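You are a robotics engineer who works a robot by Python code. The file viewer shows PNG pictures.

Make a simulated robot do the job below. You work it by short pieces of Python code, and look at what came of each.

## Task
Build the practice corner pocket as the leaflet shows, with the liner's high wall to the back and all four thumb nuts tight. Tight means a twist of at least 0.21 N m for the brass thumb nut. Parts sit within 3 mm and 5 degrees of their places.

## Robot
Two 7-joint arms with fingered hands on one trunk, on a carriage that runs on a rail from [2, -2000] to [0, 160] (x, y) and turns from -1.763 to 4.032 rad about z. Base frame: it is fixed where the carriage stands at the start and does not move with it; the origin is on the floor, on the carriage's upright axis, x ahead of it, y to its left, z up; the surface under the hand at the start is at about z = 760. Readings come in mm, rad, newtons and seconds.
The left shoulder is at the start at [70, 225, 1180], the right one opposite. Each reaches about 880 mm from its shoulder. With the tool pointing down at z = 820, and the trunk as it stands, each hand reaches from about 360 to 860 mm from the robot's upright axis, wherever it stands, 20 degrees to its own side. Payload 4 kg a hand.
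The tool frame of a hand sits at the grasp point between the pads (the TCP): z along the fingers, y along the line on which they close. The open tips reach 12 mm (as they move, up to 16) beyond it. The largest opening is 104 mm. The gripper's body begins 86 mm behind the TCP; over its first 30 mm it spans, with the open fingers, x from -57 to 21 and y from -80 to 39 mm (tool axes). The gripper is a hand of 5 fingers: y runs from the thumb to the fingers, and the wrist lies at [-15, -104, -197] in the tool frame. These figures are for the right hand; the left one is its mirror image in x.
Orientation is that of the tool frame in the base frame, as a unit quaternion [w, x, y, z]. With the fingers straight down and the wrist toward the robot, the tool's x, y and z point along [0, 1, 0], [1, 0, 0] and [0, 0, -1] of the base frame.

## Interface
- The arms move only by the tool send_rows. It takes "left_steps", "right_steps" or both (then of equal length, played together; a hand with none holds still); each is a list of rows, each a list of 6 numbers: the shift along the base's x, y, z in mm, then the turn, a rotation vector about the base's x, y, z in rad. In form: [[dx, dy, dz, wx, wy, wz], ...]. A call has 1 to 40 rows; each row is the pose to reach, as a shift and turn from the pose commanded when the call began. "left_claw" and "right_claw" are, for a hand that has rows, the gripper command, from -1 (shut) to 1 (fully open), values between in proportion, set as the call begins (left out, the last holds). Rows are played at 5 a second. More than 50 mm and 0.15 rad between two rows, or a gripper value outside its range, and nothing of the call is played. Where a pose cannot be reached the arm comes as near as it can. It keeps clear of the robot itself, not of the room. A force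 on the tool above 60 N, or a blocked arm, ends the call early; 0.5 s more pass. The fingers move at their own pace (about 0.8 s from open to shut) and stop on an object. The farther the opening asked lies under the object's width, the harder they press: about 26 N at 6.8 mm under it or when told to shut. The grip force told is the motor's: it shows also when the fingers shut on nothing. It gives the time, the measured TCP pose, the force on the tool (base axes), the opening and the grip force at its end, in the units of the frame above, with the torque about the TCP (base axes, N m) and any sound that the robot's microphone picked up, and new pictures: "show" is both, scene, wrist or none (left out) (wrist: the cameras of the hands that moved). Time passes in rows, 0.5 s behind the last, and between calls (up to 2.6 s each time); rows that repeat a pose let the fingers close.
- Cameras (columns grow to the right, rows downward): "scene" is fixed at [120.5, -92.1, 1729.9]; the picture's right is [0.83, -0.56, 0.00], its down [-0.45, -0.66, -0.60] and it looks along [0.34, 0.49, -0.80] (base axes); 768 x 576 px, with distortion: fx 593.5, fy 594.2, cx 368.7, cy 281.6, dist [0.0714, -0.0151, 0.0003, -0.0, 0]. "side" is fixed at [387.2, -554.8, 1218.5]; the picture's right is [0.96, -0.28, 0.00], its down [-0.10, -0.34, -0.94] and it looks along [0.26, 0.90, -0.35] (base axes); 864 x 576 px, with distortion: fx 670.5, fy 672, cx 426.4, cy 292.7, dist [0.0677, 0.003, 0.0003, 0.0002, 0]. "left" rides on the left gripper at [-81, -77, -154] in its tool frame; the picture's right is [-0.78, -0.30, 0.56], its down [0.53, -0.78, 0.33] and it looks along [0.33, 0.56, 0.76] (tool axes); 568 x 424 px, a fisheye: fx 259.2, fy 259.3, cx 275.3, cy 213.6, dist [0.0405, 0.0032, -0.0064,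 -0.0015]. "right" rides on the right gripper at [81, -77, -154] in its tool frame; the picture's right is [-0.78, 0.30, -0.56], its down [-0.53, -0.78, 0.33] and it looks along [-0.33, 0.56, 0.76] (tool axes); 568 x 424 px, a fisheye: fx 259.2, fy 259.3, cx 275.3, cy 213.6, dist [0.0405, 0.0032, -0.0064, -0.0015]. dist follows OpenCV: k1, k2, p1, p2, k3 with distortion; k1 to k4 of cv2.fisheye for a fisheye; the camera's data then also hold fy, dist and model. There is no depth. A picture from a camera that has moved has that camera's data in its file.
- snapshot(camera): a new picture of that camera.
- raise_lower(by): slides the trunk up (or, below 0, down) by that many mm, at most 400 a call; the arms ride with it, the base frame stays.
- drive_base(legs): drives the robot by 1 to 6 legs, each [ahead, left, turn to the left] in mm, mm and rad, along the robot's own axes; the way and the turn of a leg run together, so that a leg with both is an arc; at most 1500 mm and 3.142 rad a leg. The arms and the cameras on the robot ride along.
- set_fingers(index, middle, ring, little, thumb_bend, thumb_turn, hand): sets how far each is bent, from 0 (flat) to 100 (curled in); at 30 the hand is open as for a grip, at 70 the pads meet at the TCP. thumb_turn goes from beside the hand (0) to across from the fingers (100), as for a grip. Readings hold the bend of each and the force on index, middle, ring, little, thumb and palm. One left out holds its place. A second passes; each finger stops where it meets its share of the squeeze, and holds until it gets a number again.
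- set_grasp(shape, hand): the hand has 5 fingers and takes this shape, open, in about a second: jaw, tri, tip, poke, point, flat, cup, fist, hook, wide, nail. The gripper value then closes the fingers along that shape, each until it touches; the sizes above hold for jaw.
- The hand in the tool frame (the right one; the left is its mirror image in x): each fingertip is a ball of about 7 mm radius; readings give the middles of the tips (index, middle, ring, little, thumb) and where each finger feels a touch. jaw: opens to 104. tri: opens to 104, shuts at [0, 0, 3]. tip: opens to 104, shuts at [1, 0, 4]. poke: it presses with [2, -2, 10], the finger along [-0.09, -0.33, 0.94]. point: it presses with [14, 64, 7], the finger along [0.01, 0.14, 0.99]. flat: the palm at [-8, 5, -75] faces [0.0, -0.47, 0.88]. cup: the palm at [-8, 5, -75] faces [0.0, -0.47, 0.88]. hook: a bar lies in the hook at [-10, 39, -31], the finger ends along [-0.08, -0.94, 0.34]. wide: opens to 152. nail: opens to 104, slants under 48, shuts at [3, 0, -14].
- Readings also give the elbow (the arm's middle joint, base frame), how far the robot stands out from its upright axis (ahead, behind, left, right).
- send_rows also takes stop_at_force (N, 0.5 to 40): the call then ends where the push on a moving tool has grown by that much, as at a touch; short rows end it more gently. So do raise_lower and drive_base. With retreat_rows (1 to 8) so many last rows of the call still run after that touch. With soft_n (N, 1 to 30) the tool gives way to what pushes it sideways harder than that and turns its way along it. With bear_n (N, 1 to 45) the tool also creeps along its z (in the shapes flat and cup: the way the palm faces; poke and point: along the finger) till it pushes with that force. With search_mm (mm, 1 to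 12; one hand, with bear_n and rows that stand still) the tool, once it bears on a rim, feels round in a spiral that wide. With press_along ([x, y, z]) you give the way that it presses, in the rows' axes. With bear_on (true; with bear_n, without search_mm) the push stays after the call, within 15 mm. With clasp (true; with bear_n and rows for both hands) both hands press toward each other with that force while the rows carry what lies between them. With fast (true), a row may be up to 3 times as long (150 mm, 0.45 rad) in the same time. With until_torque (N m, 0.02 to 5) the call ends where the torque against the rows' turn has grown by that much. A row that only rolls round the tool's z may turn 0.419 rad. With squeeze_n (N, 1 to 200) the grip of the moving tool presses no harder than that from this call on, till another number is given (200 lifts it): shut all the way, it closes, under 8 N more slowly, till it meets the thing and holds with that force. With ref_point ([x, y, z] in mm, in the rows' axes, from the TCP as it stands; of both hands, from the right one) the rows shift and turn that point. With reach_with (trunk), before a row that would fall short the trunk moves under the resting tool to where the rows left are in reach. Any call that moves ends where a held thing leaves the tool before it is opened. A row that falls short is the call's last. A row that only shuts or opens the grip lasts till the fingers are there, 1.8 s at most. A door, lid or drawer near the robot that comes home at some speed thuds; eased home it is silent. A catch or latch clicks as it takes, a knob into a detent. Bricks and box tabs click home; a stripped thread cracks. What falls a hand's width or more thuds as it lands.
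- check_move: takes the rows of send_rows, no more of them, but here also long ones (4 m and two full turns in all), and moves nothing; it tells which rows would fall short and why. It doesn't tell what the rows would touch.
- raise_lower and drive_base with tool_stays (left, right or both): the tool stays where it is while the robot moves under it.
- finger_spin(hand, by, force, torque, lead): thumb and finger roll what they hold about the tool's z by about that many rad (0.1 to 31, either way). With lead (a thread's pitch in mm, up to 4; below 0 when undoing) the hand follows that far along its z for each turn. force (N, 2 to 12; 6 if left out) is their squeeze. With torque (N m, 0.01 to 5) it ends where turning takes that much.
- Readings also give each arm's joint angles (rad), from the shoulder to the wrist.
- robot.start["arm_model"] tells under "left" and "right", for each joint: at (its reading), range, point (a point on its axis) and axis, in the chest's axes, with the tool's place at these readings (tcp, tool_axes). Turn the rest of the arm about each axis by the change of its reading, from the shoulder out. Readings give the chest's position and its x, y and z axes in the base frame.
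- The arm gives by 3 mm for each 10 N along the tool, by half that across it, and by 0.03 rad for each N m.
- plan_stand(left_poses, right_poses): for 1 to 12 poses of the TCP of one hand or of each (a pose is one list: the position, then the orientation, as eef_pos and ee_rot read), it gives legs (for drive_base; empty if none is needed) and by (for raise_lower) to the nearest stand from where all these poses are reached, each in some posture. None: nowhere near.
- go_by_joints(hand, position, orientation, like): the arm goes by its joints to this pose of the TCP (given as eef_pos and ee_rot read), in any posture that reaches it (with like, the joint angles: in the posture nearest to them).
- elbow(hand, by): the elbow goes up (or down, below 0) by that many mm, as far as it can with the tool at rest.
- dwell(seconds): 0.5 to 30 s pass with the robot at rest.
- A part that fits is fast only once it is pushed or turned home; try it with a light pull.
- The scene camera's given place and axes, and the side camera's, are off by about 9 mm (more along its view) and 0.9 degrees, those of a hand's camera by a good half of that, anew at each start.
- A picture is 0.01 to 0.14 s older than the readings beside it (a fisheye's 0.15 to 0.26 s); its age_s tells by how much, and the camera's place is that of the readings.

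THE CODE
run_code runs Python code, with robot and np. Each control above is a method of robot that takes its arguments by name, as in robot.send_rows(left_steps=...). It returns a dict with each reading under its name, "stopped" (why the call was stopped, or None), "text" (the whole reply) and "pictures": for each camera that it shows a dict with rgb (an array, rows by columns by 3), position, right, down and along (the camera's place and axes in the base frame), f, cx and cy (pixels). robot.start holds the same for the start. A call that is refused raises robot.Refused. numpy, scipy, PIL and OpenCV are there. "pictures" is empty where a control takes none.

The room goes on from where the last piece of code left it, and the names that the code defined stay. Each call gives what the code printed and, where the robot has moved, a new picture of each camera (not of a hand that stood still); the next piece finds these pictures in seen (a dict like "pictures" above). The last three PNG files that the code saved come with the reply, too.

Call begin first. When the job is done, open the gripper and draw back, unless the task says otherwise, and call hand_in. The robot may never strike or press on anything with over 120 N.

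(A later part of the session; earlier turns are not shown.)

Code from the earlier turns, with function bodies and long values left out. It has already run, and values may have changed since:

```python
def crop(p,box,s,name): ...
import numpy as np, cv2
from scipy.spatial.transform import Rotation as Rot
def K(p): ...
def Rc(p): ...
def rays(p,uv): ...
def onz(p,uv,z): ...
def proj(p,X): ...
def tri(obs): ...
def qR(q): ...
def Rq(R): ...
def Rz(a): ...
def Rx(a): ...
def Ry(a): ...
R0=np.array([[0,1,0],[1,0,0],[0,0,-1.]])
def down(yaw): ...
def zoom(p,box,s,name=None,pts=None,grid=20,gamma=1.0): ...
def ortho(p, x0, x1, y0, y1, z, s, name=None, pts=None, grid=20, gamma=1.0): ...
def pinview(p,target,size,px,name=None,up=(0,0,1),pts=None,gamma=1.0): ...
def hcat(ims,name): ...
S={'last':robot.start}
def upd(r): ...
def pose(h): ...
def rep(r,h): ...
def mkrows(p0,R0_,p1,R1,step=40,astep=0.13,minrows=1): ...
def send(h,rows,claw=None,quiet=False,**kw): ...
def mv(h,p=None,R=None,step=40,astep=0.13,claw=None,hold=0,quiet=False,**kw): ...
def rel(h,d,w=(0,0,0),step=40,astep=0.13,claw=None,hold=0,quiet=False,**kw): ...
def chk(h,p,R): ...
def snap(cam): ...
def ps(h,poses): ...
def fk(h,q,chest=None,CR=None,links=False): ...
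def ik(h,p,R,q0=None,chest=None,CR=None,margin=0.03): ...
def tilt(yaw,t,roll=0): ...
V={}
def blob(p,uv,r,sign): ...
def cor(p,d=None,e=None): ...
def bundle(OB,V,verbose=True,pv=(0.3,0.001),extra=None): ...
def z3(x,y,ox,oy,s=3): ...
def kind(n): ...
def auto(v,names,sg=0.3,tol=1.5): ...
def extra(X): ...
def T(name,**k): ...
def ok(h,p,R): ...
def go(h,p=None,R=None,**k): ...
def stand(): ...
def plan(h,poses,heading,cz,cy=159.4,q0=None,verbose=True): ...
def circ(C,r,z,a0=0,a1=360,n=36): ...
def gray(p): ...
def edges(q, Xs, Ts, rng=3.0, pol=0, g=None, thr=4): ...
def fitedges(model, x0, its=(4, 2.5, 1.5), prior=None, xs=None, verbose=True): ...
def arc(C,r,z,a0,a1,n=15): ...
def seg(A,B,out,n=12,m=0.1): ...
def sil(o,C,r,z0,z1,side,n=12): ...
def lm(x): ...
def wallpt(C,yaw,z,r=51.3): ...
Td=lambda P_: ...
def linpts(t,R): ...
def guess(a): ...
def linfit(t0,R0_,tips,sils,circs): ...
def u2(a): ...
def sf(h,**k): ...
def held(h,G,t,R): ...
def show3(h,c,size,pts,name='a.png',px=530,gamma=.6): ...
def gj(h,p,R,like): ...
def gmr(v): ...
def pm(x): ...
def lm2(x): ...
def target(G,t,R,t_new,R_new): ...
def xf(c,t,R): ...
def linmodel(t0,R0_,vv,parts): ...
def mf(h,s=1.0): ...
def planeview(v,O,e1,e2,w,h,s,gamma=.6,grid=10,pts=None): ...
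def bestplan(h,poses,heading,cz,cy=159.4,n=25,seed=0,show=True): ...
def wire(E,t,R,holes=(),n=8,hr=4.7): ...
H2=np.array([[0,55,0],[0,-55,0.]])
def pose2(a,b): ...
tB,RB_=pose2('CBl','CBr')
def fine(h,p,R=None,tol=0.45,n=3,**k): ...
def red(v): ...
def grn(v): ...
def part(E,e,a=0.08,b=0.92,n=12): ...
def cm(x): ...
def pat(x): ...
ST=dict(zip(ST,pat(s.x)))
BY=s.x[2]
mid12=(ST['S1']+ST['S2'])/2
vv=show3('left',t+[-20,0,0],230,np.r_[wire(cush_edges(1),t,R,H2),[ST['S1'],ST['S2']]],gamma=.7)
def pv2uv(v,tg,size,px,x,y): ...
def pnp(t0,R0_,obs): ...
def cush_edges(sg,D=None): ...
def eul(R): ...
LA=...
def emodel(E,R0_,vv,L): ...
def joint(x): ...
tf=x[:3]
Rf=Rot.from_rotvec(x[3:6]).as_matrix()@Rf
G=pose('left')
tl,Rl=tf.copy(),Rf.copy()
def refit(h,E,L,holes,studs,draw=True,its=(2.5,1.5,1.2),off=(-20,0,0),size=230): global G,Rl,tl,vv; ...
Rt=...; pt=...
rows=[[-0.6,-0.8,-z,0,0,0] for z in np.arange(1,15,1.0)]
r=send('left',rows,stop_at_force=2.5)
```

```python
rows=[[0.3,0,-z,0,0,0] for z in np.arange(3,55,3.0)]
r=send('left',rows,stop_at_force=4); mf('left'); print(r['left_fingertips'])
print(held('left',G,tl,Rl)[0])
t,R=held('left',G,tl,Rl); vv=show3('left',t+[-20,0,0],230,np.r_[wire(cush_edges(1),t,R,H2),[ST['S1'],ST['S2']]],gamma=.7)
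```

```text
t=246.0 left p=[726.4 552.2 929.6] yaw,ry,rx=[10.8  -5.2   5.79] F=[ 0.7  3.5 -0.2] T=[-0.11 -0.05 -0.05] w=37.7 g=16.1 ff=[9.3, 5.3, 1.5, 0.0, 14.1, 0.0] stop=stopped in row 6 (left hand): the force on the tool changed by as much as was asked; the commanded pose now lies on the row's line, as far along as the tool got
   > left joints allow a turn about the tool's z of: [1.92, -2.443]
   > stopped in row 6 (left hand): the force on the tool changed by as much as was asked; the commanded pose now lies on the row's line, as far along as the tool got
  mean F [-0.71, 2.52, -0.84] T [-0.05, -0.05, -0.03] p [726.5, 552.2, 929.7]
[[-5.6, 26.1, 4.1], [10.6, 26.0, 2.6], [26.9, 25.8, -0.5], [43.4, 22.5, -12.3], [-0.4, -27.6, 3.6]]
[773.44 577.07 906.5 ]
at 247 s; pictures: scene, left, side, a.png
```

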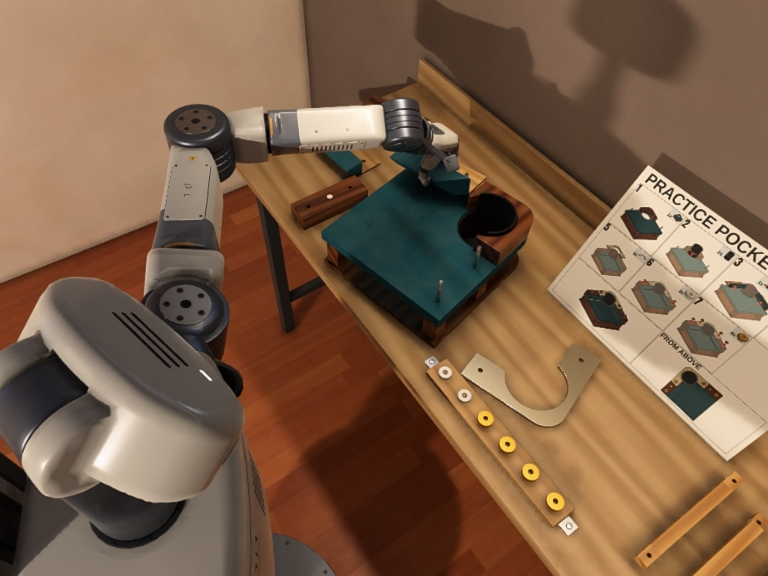

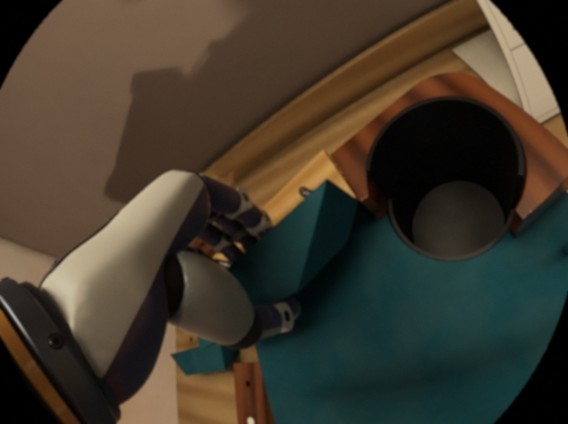

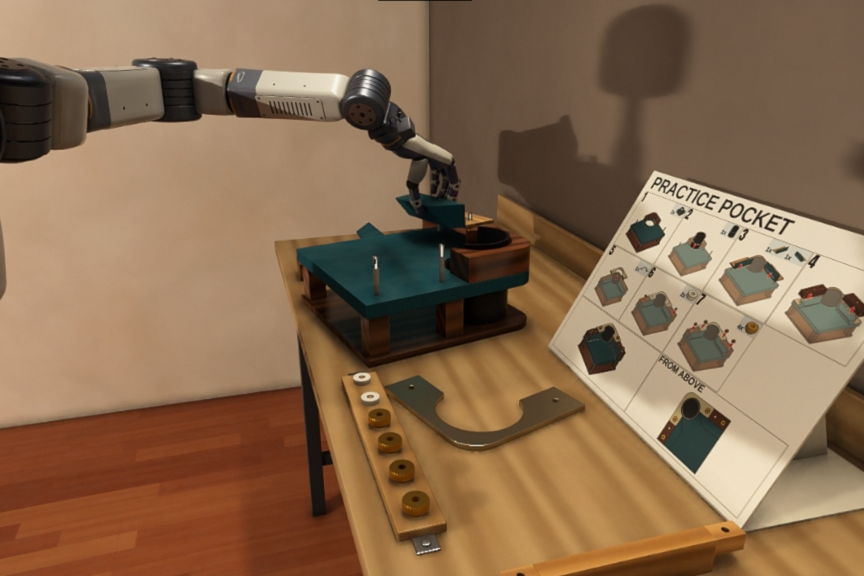

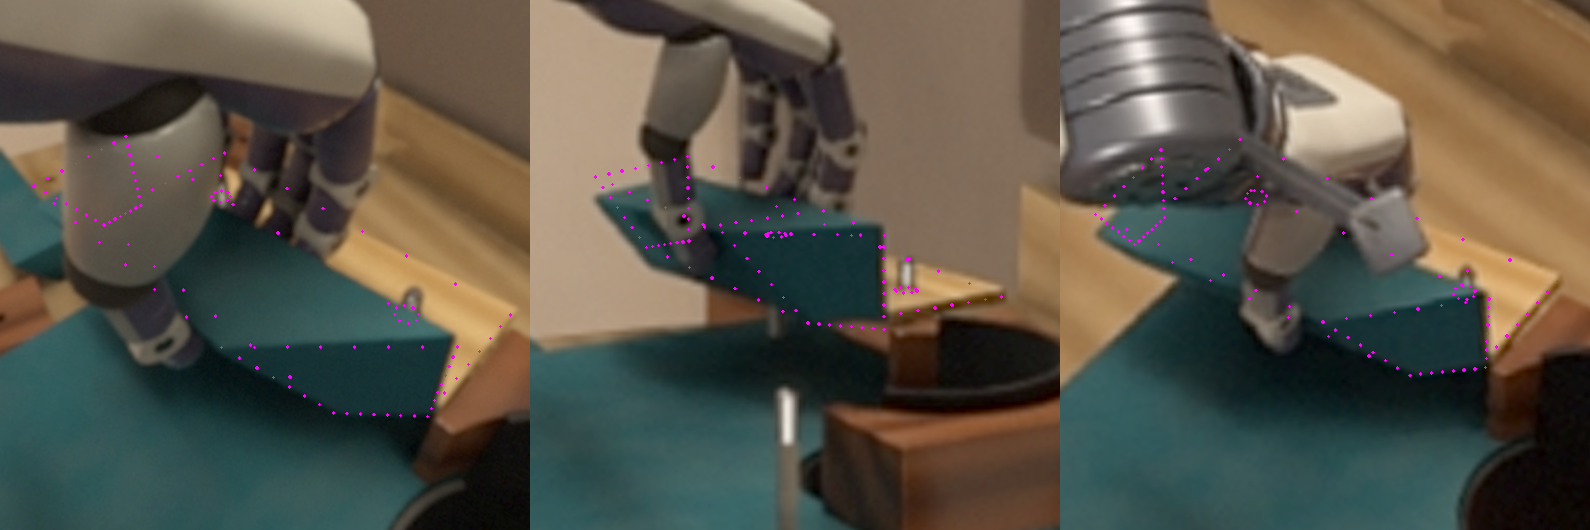

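```python
t,R=held('left',G,tl,Rl); ax=u2(BY); Q=Rot.from_rotvec(-ax*np.radians(4)).as_matrix(); pv=t+R@[0,-84,0]+[0,0,1.5]
G=pose('left'); tl=Q@(t+[0,0,1.5]-pv)+pv; Rl=Q@R
refit('left',cush_edges(1),LA,H2,[ST['S1'],ST['S2']],draw=False,its=(4,2.5,1.5,1.2))
pt,Rt=target(G,tl,Rl,mid12+[0,0,-10]+1.0*u2(BY+90),Rz(BY)@Rx(0.7)); r=go('left',pt,Rt,step=1.5,astep=.012,hold=1,stop_at_force=6); mf('left')
refit('left',cush_edges(1),LA,H2,[ST['S1'],ST['S2']])
```

```text
fit [773.2  575.64 904.56  -0.    -0.01   0.01] n 238 med 0.18 [(10, -0.33), (12, 0.05), (12, 0.35), (12, -0.14), (12, -0.45), (12, -0.03), (12, -0.09), (12, -0.09), (12, -0.26), (12, 0.45), (11, 0.22), (12, -0.11), (10, 0.12), (12, 0.04), (9, -0.08), (12, -0.46), (12, 0.01), (12, 0.08), (12, -0.1), (12, -0.24)]
moved in grip [-0.28 -1.24  2.43] [-0.19 -0.56  0.4 ] eul [12.78 -0.87 -4.21]
holes - studs [[-0.3, -0.2, -19.5], [0.3, 0.3, -11.4]]
t=249.0 left p=[728.4 549.7 933.2] yaw,ry,rx=[10.22 -4.12 10.47] F=[-0.5  2.3 -1.8] T=[-0.07  0.02  0.  ] w=37.2 g=15.6 ff=[8.8, 5.2, 1.7, 0.0, 13.3, 0.1] stop=None
   > left joints allow a turn about the tool's z of: [1.92, -2.443]
  mean F [-0.13, 1.92, -1.55] T [-0.02, 0.01, -0.01] p [728.4, 549.8, 933.1]
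fit [773.48 576.45 908.47  -0.01   0.02   0.01] n 220 med 0.18 [(11, -0.14), (12, -0.22), (1, 0.73), (12, -0.07), (12, -0.07), (12, -0.0), (12, 0.12), (12, 0.08), (12, -0.15), (12, 0.4), (9, 0.08), (12, -0.01), (6, 0.28), (12, 0.01), (8, -0.03), (12, -0.42), (12, 0.41), (12, -0.14), (11, -0.1), (12, -0.48)]
moved in grip [-0.95  1.45  0.04] [-0.42  1.37  0.38] eul [12.91  1.29  0.38]
holes - studs [[-0.2, 0.7, -11.2], [0.8, 1.0, -11.9]]
at 250 s; pictures: scene, left, side, a.png
```

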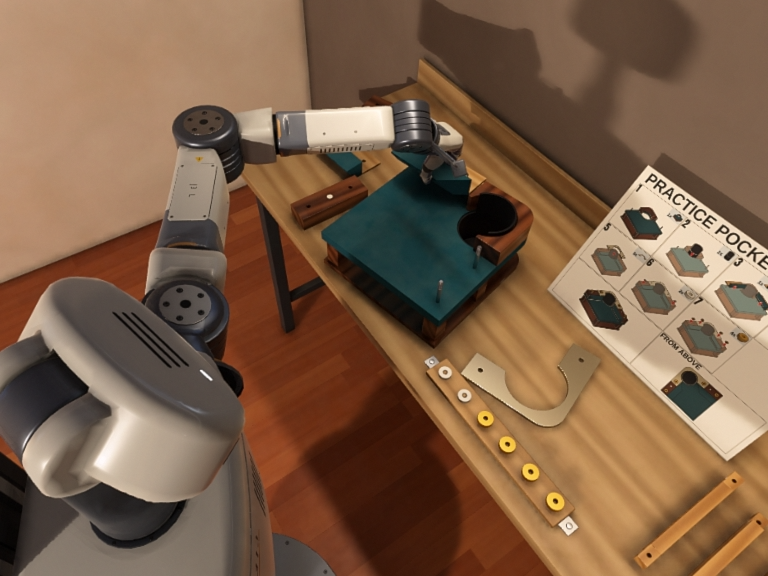

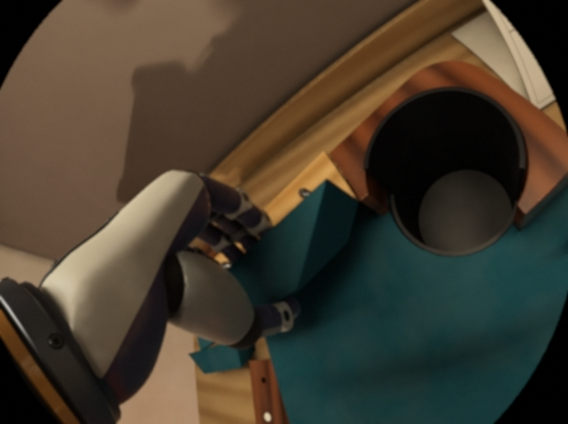

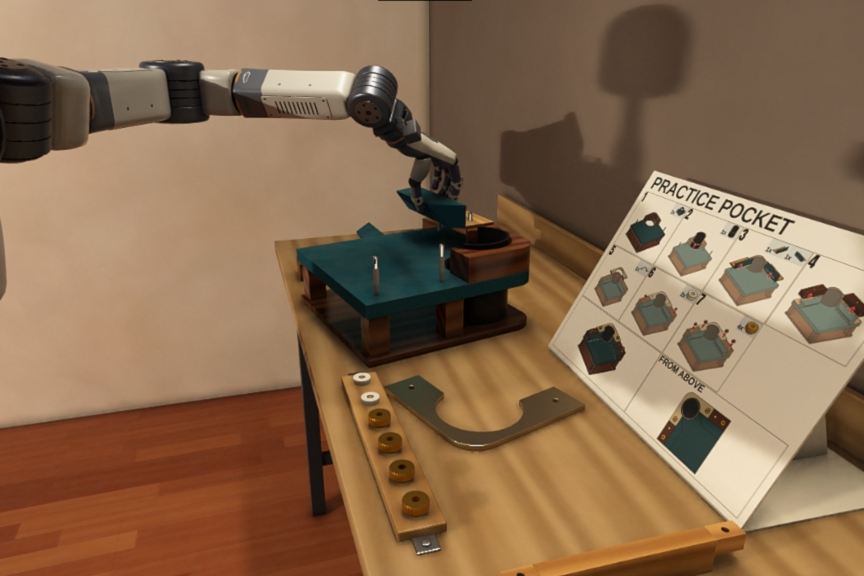

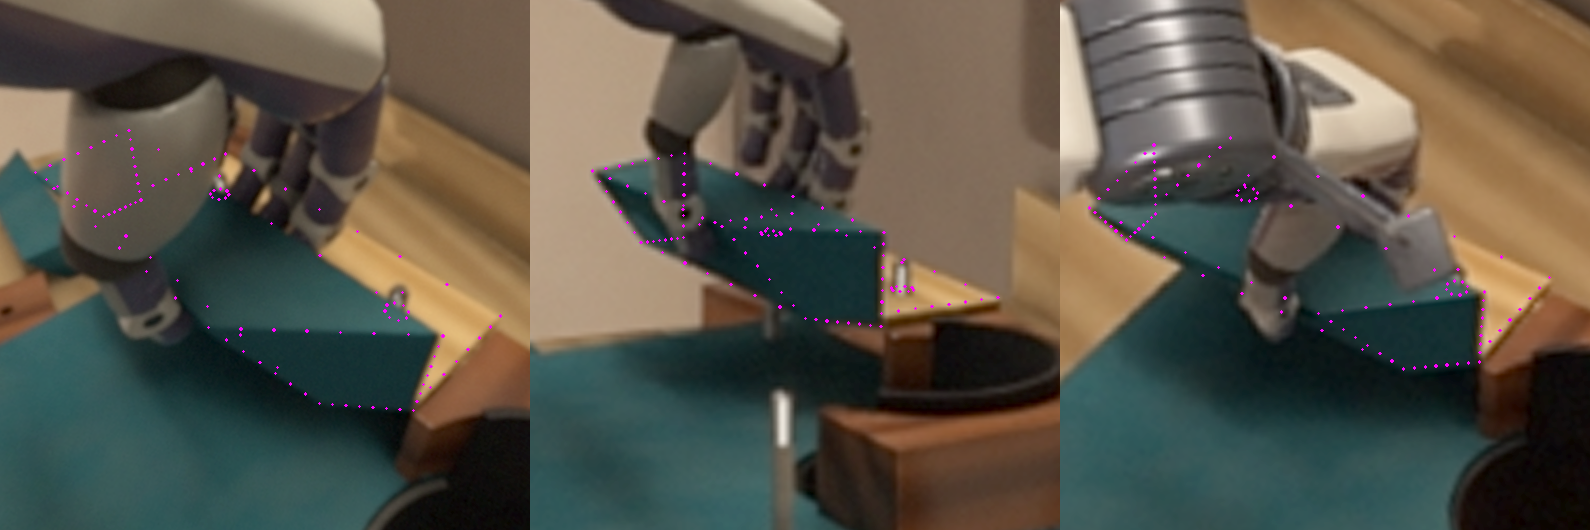

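```python
for i in range(4):
    send('left',[np.r_[1.0*u2(BY+90),0,0,0]]*2,quiet=True); F=mf('left',0.8)
    if F@u2(BY+90)<-0.6: break
rows=[[0,0,-z,0,0,0] for z in np.arange(1.5,14,1.5)]
r=send('left',rows,stop_at_force=3.5); mf('left')
t,R=held('left',G,tl,Rl); print(t); vv=show3('left',t+[-20,0,0],230,np.r_[wire(cush_edges(1),t,R,H2),[ST['S1'],ST['S2']]],gamma=.7)
```

```text
mean F [0.9, 1.15, -1.94] T [-0.02, 0.01, -0.07] p [728.0, 550.2, 933.0]
  mean F [0.55, 0.02, -1.87] T [-0.06, -0.05, -0.1] p [725.9, 551.9, 933.7]
  mean F [1.49, -1.67, -1.94] T [0.02, 0.0, -0.1] p [725.7, 552.4, 933.8]
t=256.5 left p=[725.  553.8 930.2] yaw,ry,rx=[ 9.62 -4.35 10.88] F=[ 2.1 -1.1 -2.3] T=[-0.03 -0.09 -0.15] w=37.8 g=16.4 ff=[9.1, 5.1, 2.5, 0.1, 12.9, 0.0] stop=stopped in row 5 (left hand): the force on the tool changed by as much as was asked; the commanded pose now lies on the row's line, as far along as the tool got
   > left joints allow a turn about the tool's z of: [1.92, -2.443]
   > stopped in row 5 (left hand): the force on the tool changed by as much as was asked; the commanded pose now lies on the row's line, as far along as the tool got
  mean F [2.5, -0.02, -2.04] T [-0.01, -0.09, -0.11] p [725.3, 553.4, 929.9]
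[770.47 579.73 905.11]
at 258 s; pictures: scene, left, side, a.png
```

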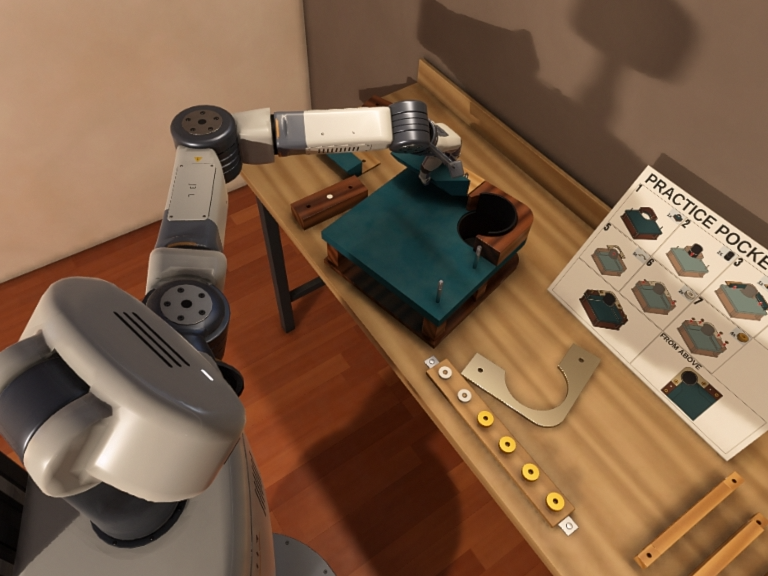

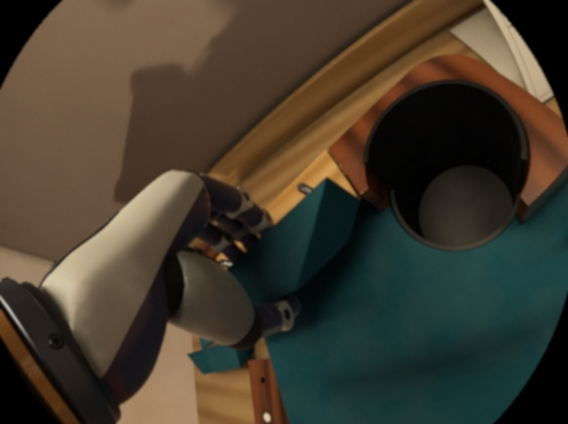

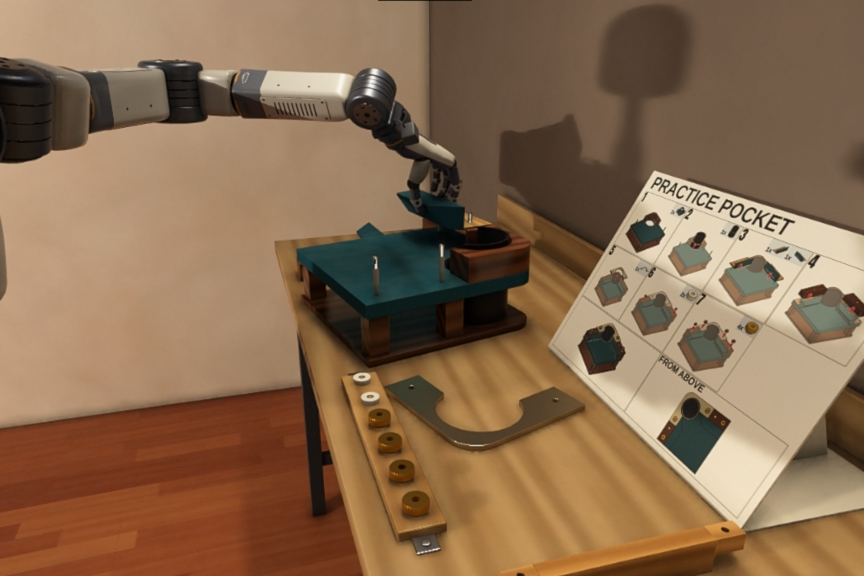

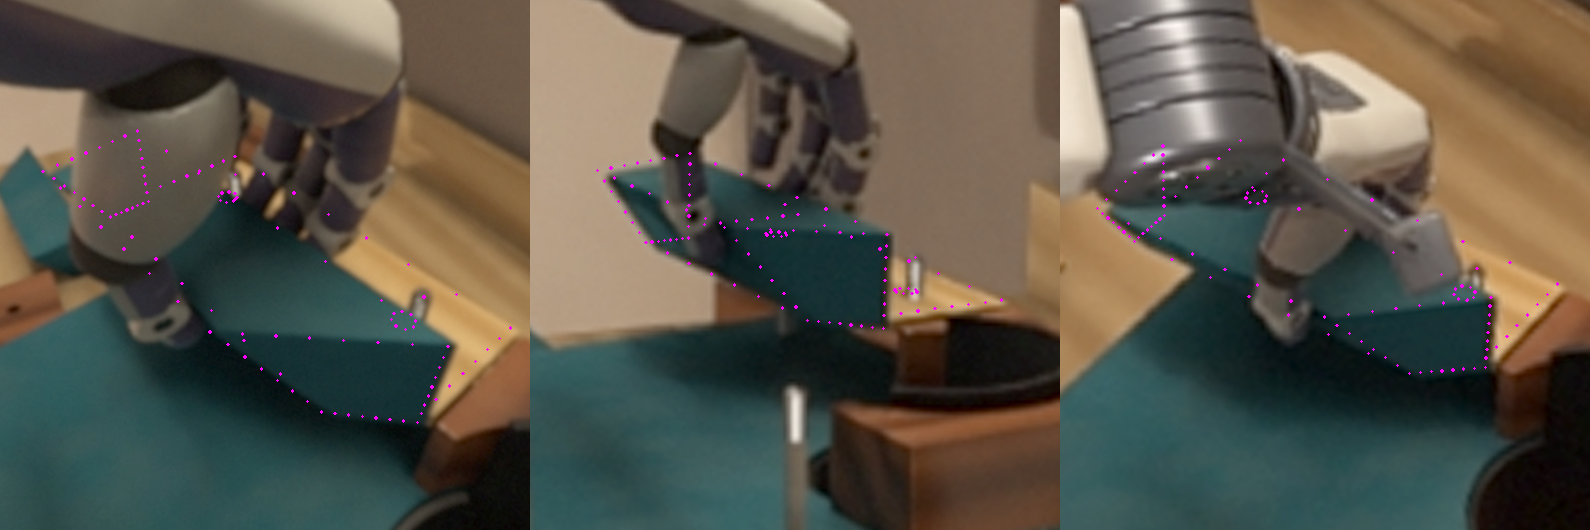

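```python
t,R=held('left',G,tl,Rl); G=pose('left'); tl=t+[2.5,-3.5,-1.5]; Rl=R@Ry(2)
refit('left',cush_edges(1),LA,H2,[ST['S1'],ST['S2']],draw=False,its=(4,2.5,1.5,1.2))
c=ST['S2']-30*u2(BY+90); c[2]=900
hcat([pinview(v,c,100,530,pts=wire(cush_edges(1),tl,Rl,H2,n=14),gamma=.8) for v in vv],'a.png')
hcat([pinview(v,c,100,530,gamma=.8) for v in vv],'b.png')
```

```text
fit [773.11 577.42 903.5   -0.02  -0.03  -0.01] n 229 med 0.25 [(10, -0.47), (12, -0.21), (12, 0.26), (12, -0.21), (12, -0.36), (12, -0.14), (12, -0.02), (12, 0.06), (12, -0.41), (12, 0.38), (11, 0.04), (12, 0.14), (5, 0.25), (12, -0.07), (6, 0.16), (12, -0.5), (12, 0.57), (12, -0.23), (11, 0.06), (12, -0.59)]
moved in grip [ 0.14  1.19 -0.11] [-0.96 -1.49 -0.64] eul [11.84  2.24 -0.84]
holes - studs [[0.4, 1.9, -17.3], [-0.6, 1.7, -15.7]]
at 258 s; pictures: a.png, b.png
```

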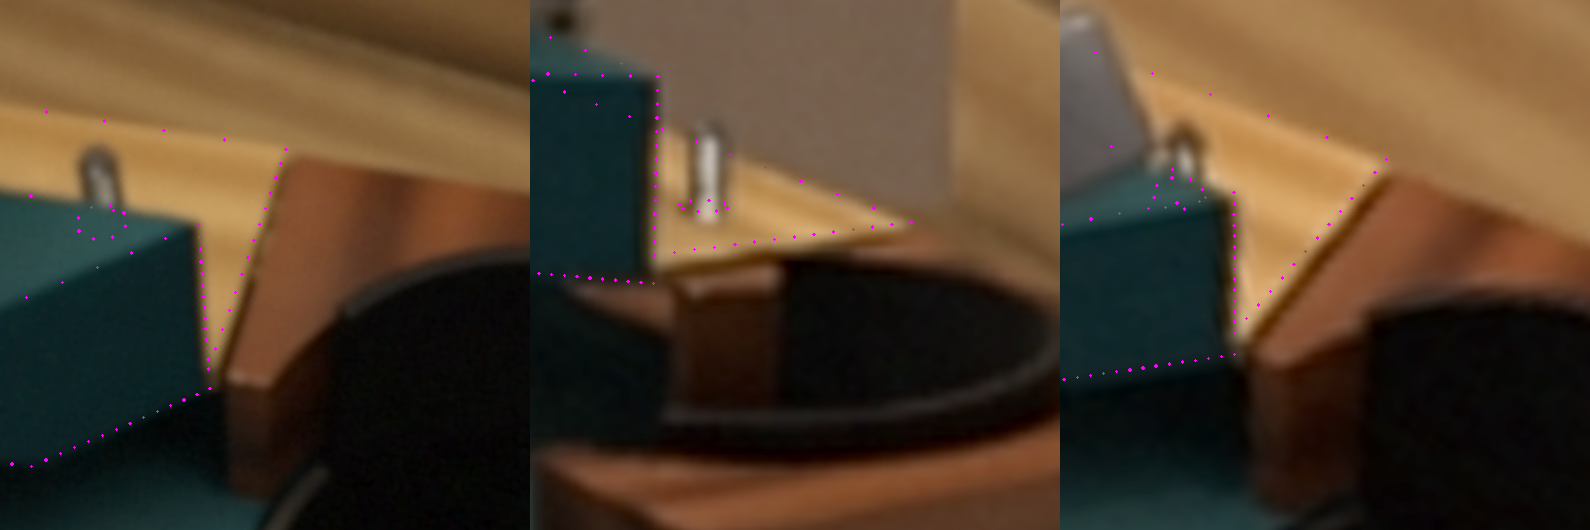

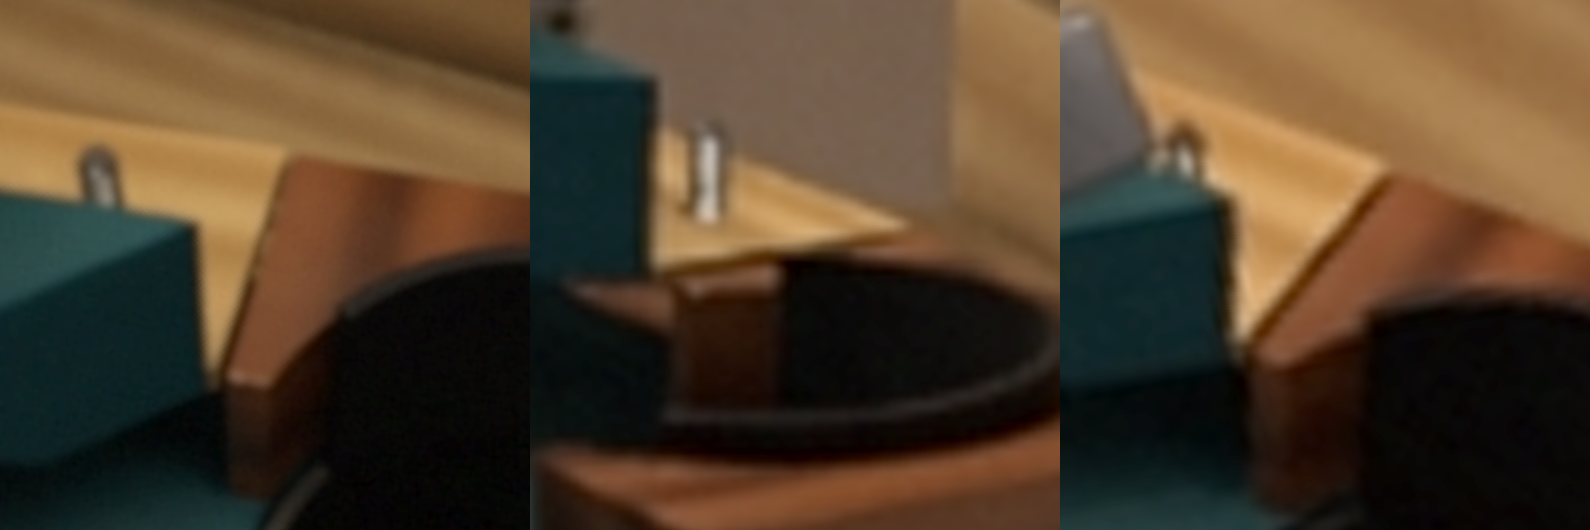

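```python
def slide_down(h,dist,bias=(0,0),stepz=8,stop=4.5,W=2.3,gain=0.5,maxit=12,tz=True):
    z0=pose(h)[0][2]; F=mf(h,0.8); nst=0
    for i in range(maxit):
        rem=dist-(z0-pose(h)[0][2])
        if rem<0.5: break
        d=np.clip(gain*(F[:2]-np.array(bias)),-1.3,1.3); d[np.abs(d)<0.3]=0
        Tz=S['last'][h+'_ft_torque'][2]; wz=np.clip(Tz*0.08,-.01,.01) if (tz and abs(Tz)>0.07) else 0
        dz=min(stepz,rem); n=int(np.ceil(dz/2))
        r=send(h,[[d[0],d[1],0,0,0,wz]]+[[d[0],d[1],-dz*k/n,0,0,wz] for k in range(1,n+1)],quiet=True,stop_at_force=stop)
        F=mf(h,0.6)
        if r['stopped'] or F[2]+W>3:
            print('   stop',r['stopped']); nst+=1
            if nst>=2 or F[2]+W>3: break
    return z0-pose(h)[0][2]
print(slide_down('left',16,bias=(0,-0.5)))
t,R=held('left',G,tl,Rl); print(t); vv=show3('left',t+[-20,0,0],230,np.r_[wire(cush_edges(1),t,R,H2),[ST['S1'],ST['S2']]],gamma=.7)
```

```text
mean F [2.18, 0.81, -2.34] T [-0.04, -0.07, -0.08] p [725.3, 553.3, 929.9]
  mean F [0.89, -0.39, -1.99] T [-0.06, -0.02, -0.05] p [728.0, 553.4, 922.5]
  mean F [1.63, -0.36, -2.24] T [-0.07, -0.04, -0.1] p [728.0, 553.1, 914.8]
  mean F [0.44, 0.01, -2.44] T [-0.02, -0.02, 0.0] p [727.5, 554.9, 913.3]
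16.600000000000023
[775.54 578.28 886.75]
at 264 s; pictures: scene, left, side, a.png
```

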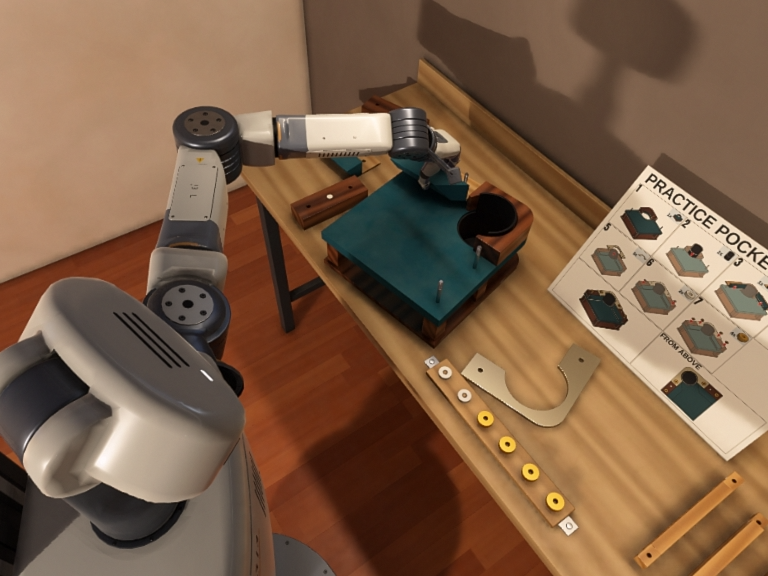

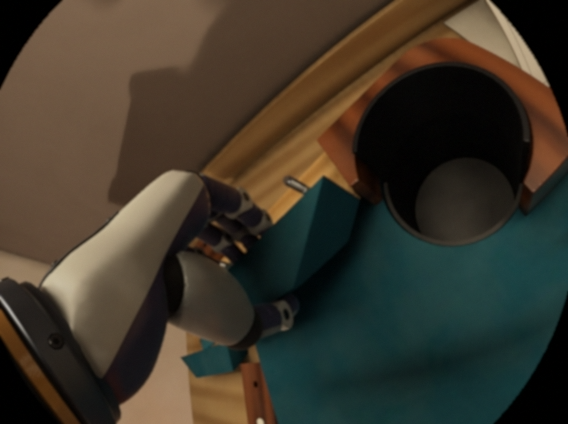

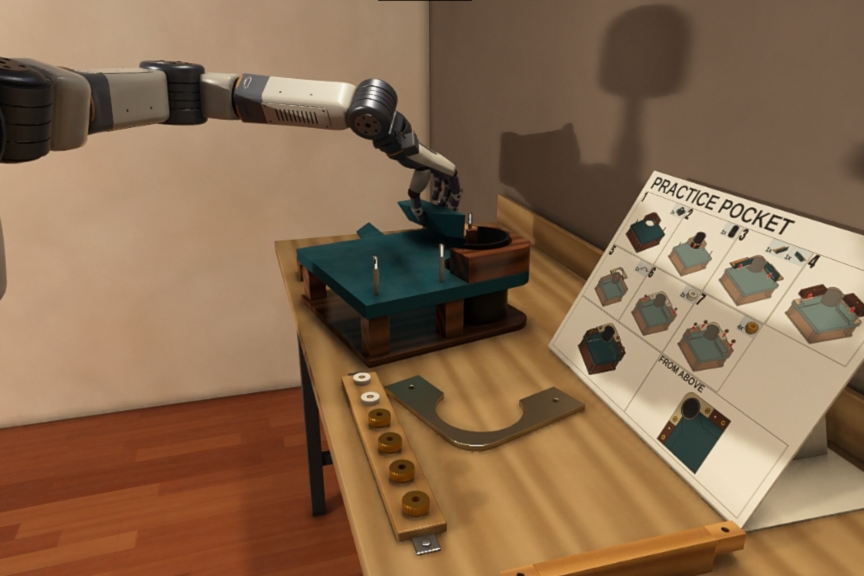

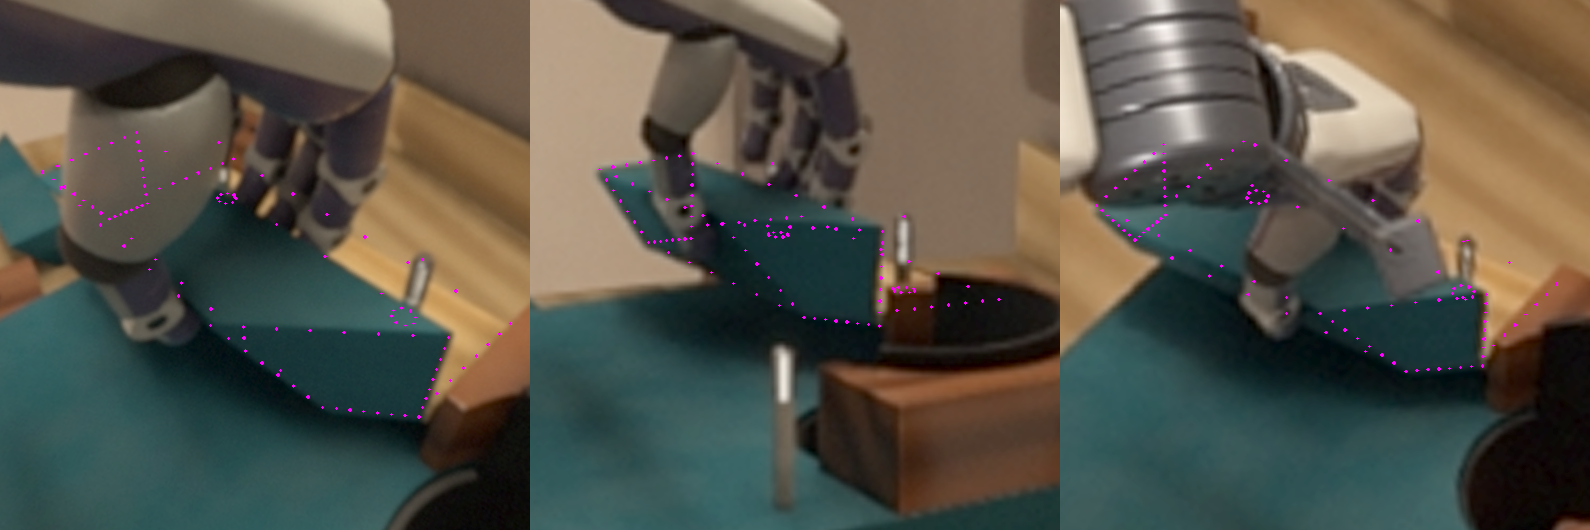

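```python
print(slide_down('left',26))
print(held('left',G,tl,Rl)[0])
r=send('left',[[0]*6]*4,claw=0.25)
r=rel('left',[0,0,30],step=6,stop_at_force=4)
r=rel('left',[-30,30,70],hold=2)
t=np.r_[mid12[:2],865]; vv=show3('left',t+[-20,0,0],230,np.r_[wire(cush_edges(1),t,Rz(BY),H2),[ST['S1'],ST['S2']]],gamma=.7)
```

```text
mean F [0.45, -0.18, -2.23] T [-0.09, 0.01, 0.01] p [727.5, 554.8, 913.3]
  mean F [1.16, 0.4, -2.51] T [-0.03, -0.02, -0.06] p [727.3, 552.2, 905.3]
  mean F [0.07, -0.98, -1.76] T [0.0, -0.01, -0.05] p [727.5, 554.7, 896.4]
  mean F [0.67, 0.0, 1.2] T [0.06, -0.26, -0.05] p [727.7, 552.8, 891.5]
   stop stopped in row 5 (left hand): the force on the tool changed by as much as was asked; the commanded pose now lies on the row's line, as far along as the tool got
21.799999999999955
[776.04 576.21 865.52]
t=272.6 left p=[728.6 554.4 891.6] yaw,ry,rx=[ 9.25 -4.04 10.51] F=[ 0.5  0.2 -1.3] T=[ 0.   -0.02  0.  ] w=64.1 g=0.1 ff=[0.0, 0.0, 0.0, 0.0, 0.0, 0.1] stop=None
   > left joints allow a turn about the tool's z of: [1.745, -2.269]
t=274.2 left p=[728.5 553.7 920.8] yaw,ry,rx=[ 9.25 -4.04 10.51] F=[ 0.8  0.3 -0.1] T=[ 0.01 -0.01 -0.01] w=64.1 g=0.2 ff=[0.0, 0.0, 0.0, 0.0, 0.1, 0.1] stop=None
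   > left joints allow a turn about the tool's z of: [1.92, -2.269]
t=275.5 left p=[698.6 583.7 991. ] yaw,ry,rx=[ 9.25 -4.04 10.51] F=[0.7 0.5 0.5] T=[-0.03  0.01 -0.01] w=64.1 g=0.1 ff=[0.0, 0.0, 0.0, 0.0, 0.0, 0.0] stop=None
   > left joints allow a turn about the tool's z of: [1.92, -1.396]
at 276 s; pictures: scene, left, side, a.png
```

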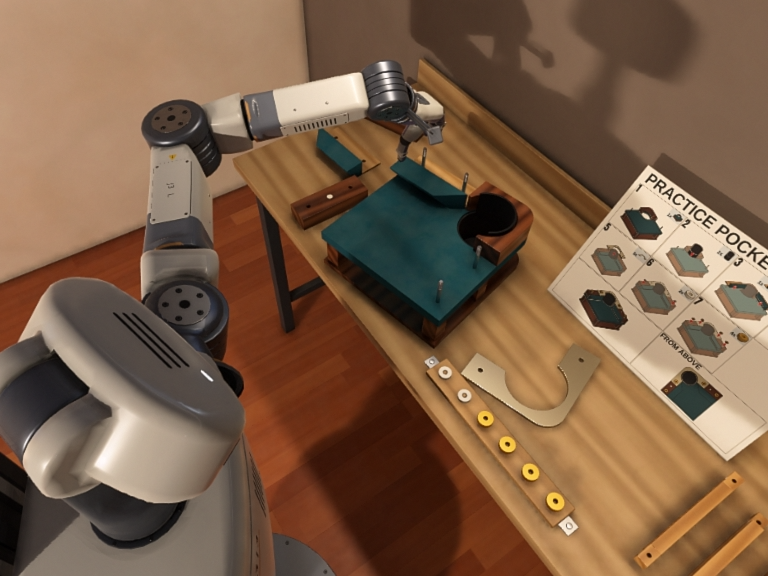

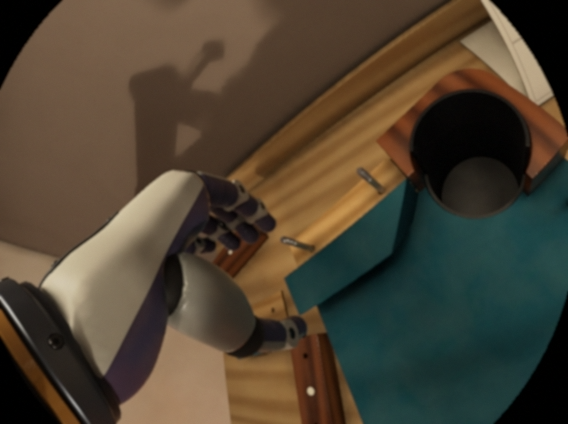

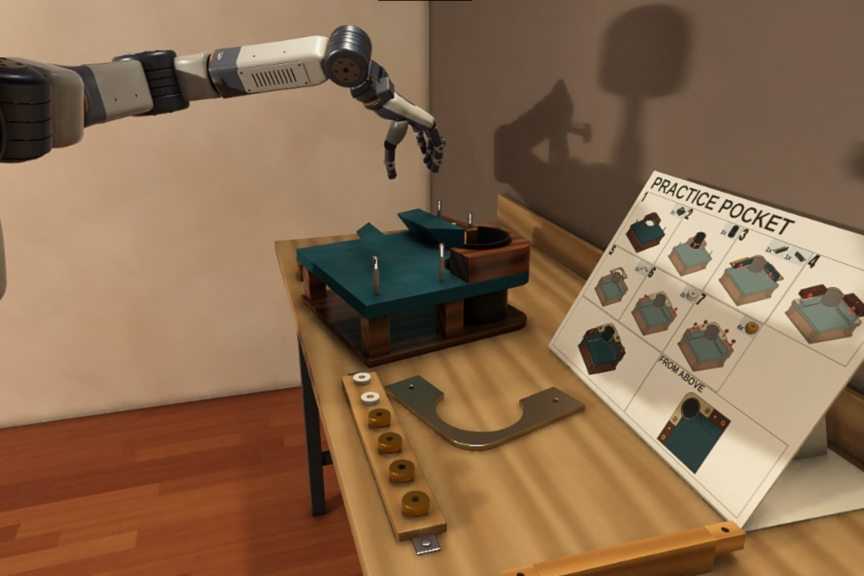

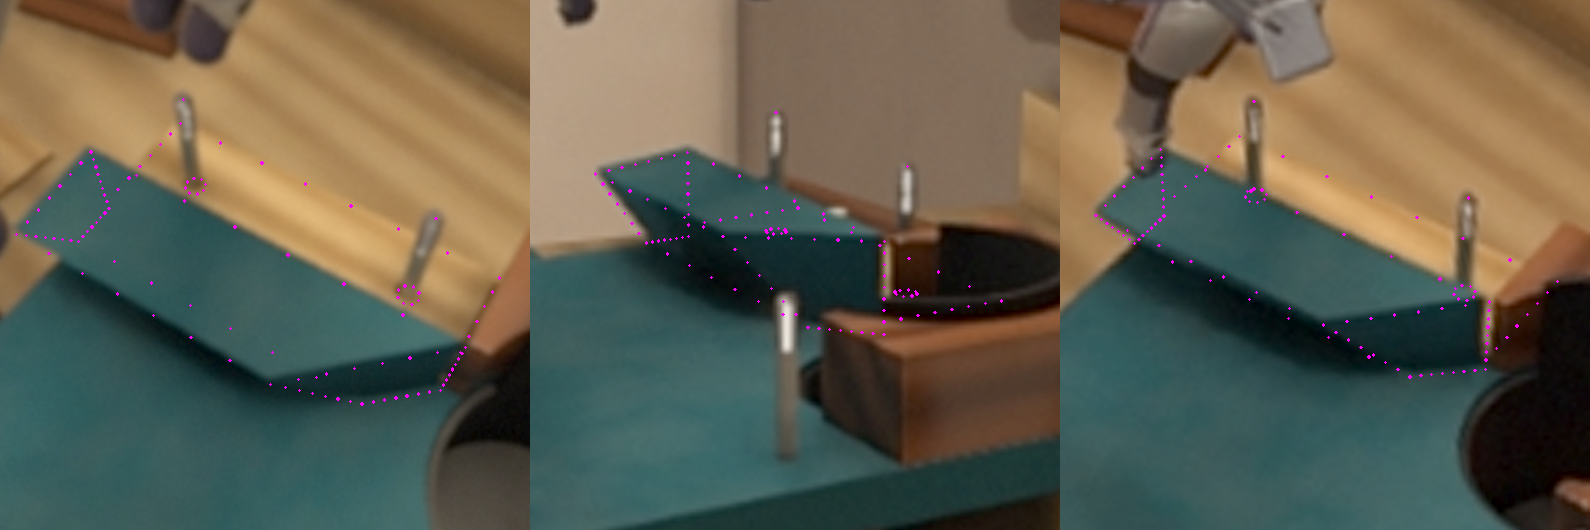

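```python
V['L17']=vv[0]
go('left',[640,800,960],tilt(6,5,4),claw=0.45)
r=upd(robot.raise_lower(by=-60)); print(stand())
gp=tB+RB_@[-52.3,-9,25.5]; Rg=RB_@Ry(-4)@Rx(3)@R0
r=go('left',gp+[0,0,70],Rg,hold=2); V['L18']=snap('left'); print(r['left_joint angles'],r['left_elbow'])
print(ok('left',gp,Rg))
pinview(cor(V['L18']),tB+[-20,0,10],230,700,'a.png',pts=wire(cush_edges(-1),tB,RB_,H2),gamma=.7)
```

```text
t=277.3 left p=[639.6 799.2 961.2] yaw,ry,rx=[ 5.83 -4.84  4.22] F=[0.5 0.1 0.7] T=[ 0.06  0.   -0.01] w=74.4 g=0.1 ff=[0.1, 0.1, 0.0, 0.0, 0.0, 0.0] stop=None
   > left joints allow a turn about the tool's z of: [0.698, -2.269]
(array([  -1.2,  159.7, 1072.9]), np.float64(-0.3924835202420615))
t=279.9 left p=[673.5 852.7 861.5] yaw,ry,rx=[ 5.82 -3.97  2.96] F=[-0.3 -1.  -0.8] T=[-0.02  0.01 -0.03] w=74.4 g=0.1 ff=[0.0, 0.1, 0.0, 0.0, 0.0, 0.0] stop=None
   > left joints allow a turn about the tool's z of: [0.175, -1.745]
[1.435, 1.55, -1.553, 0.545, 2.051, -0.876, -0.679] [304.4, 643.7, 1069.5]
True
at 280 s; pictures: scene, right, left, side, a.png
```

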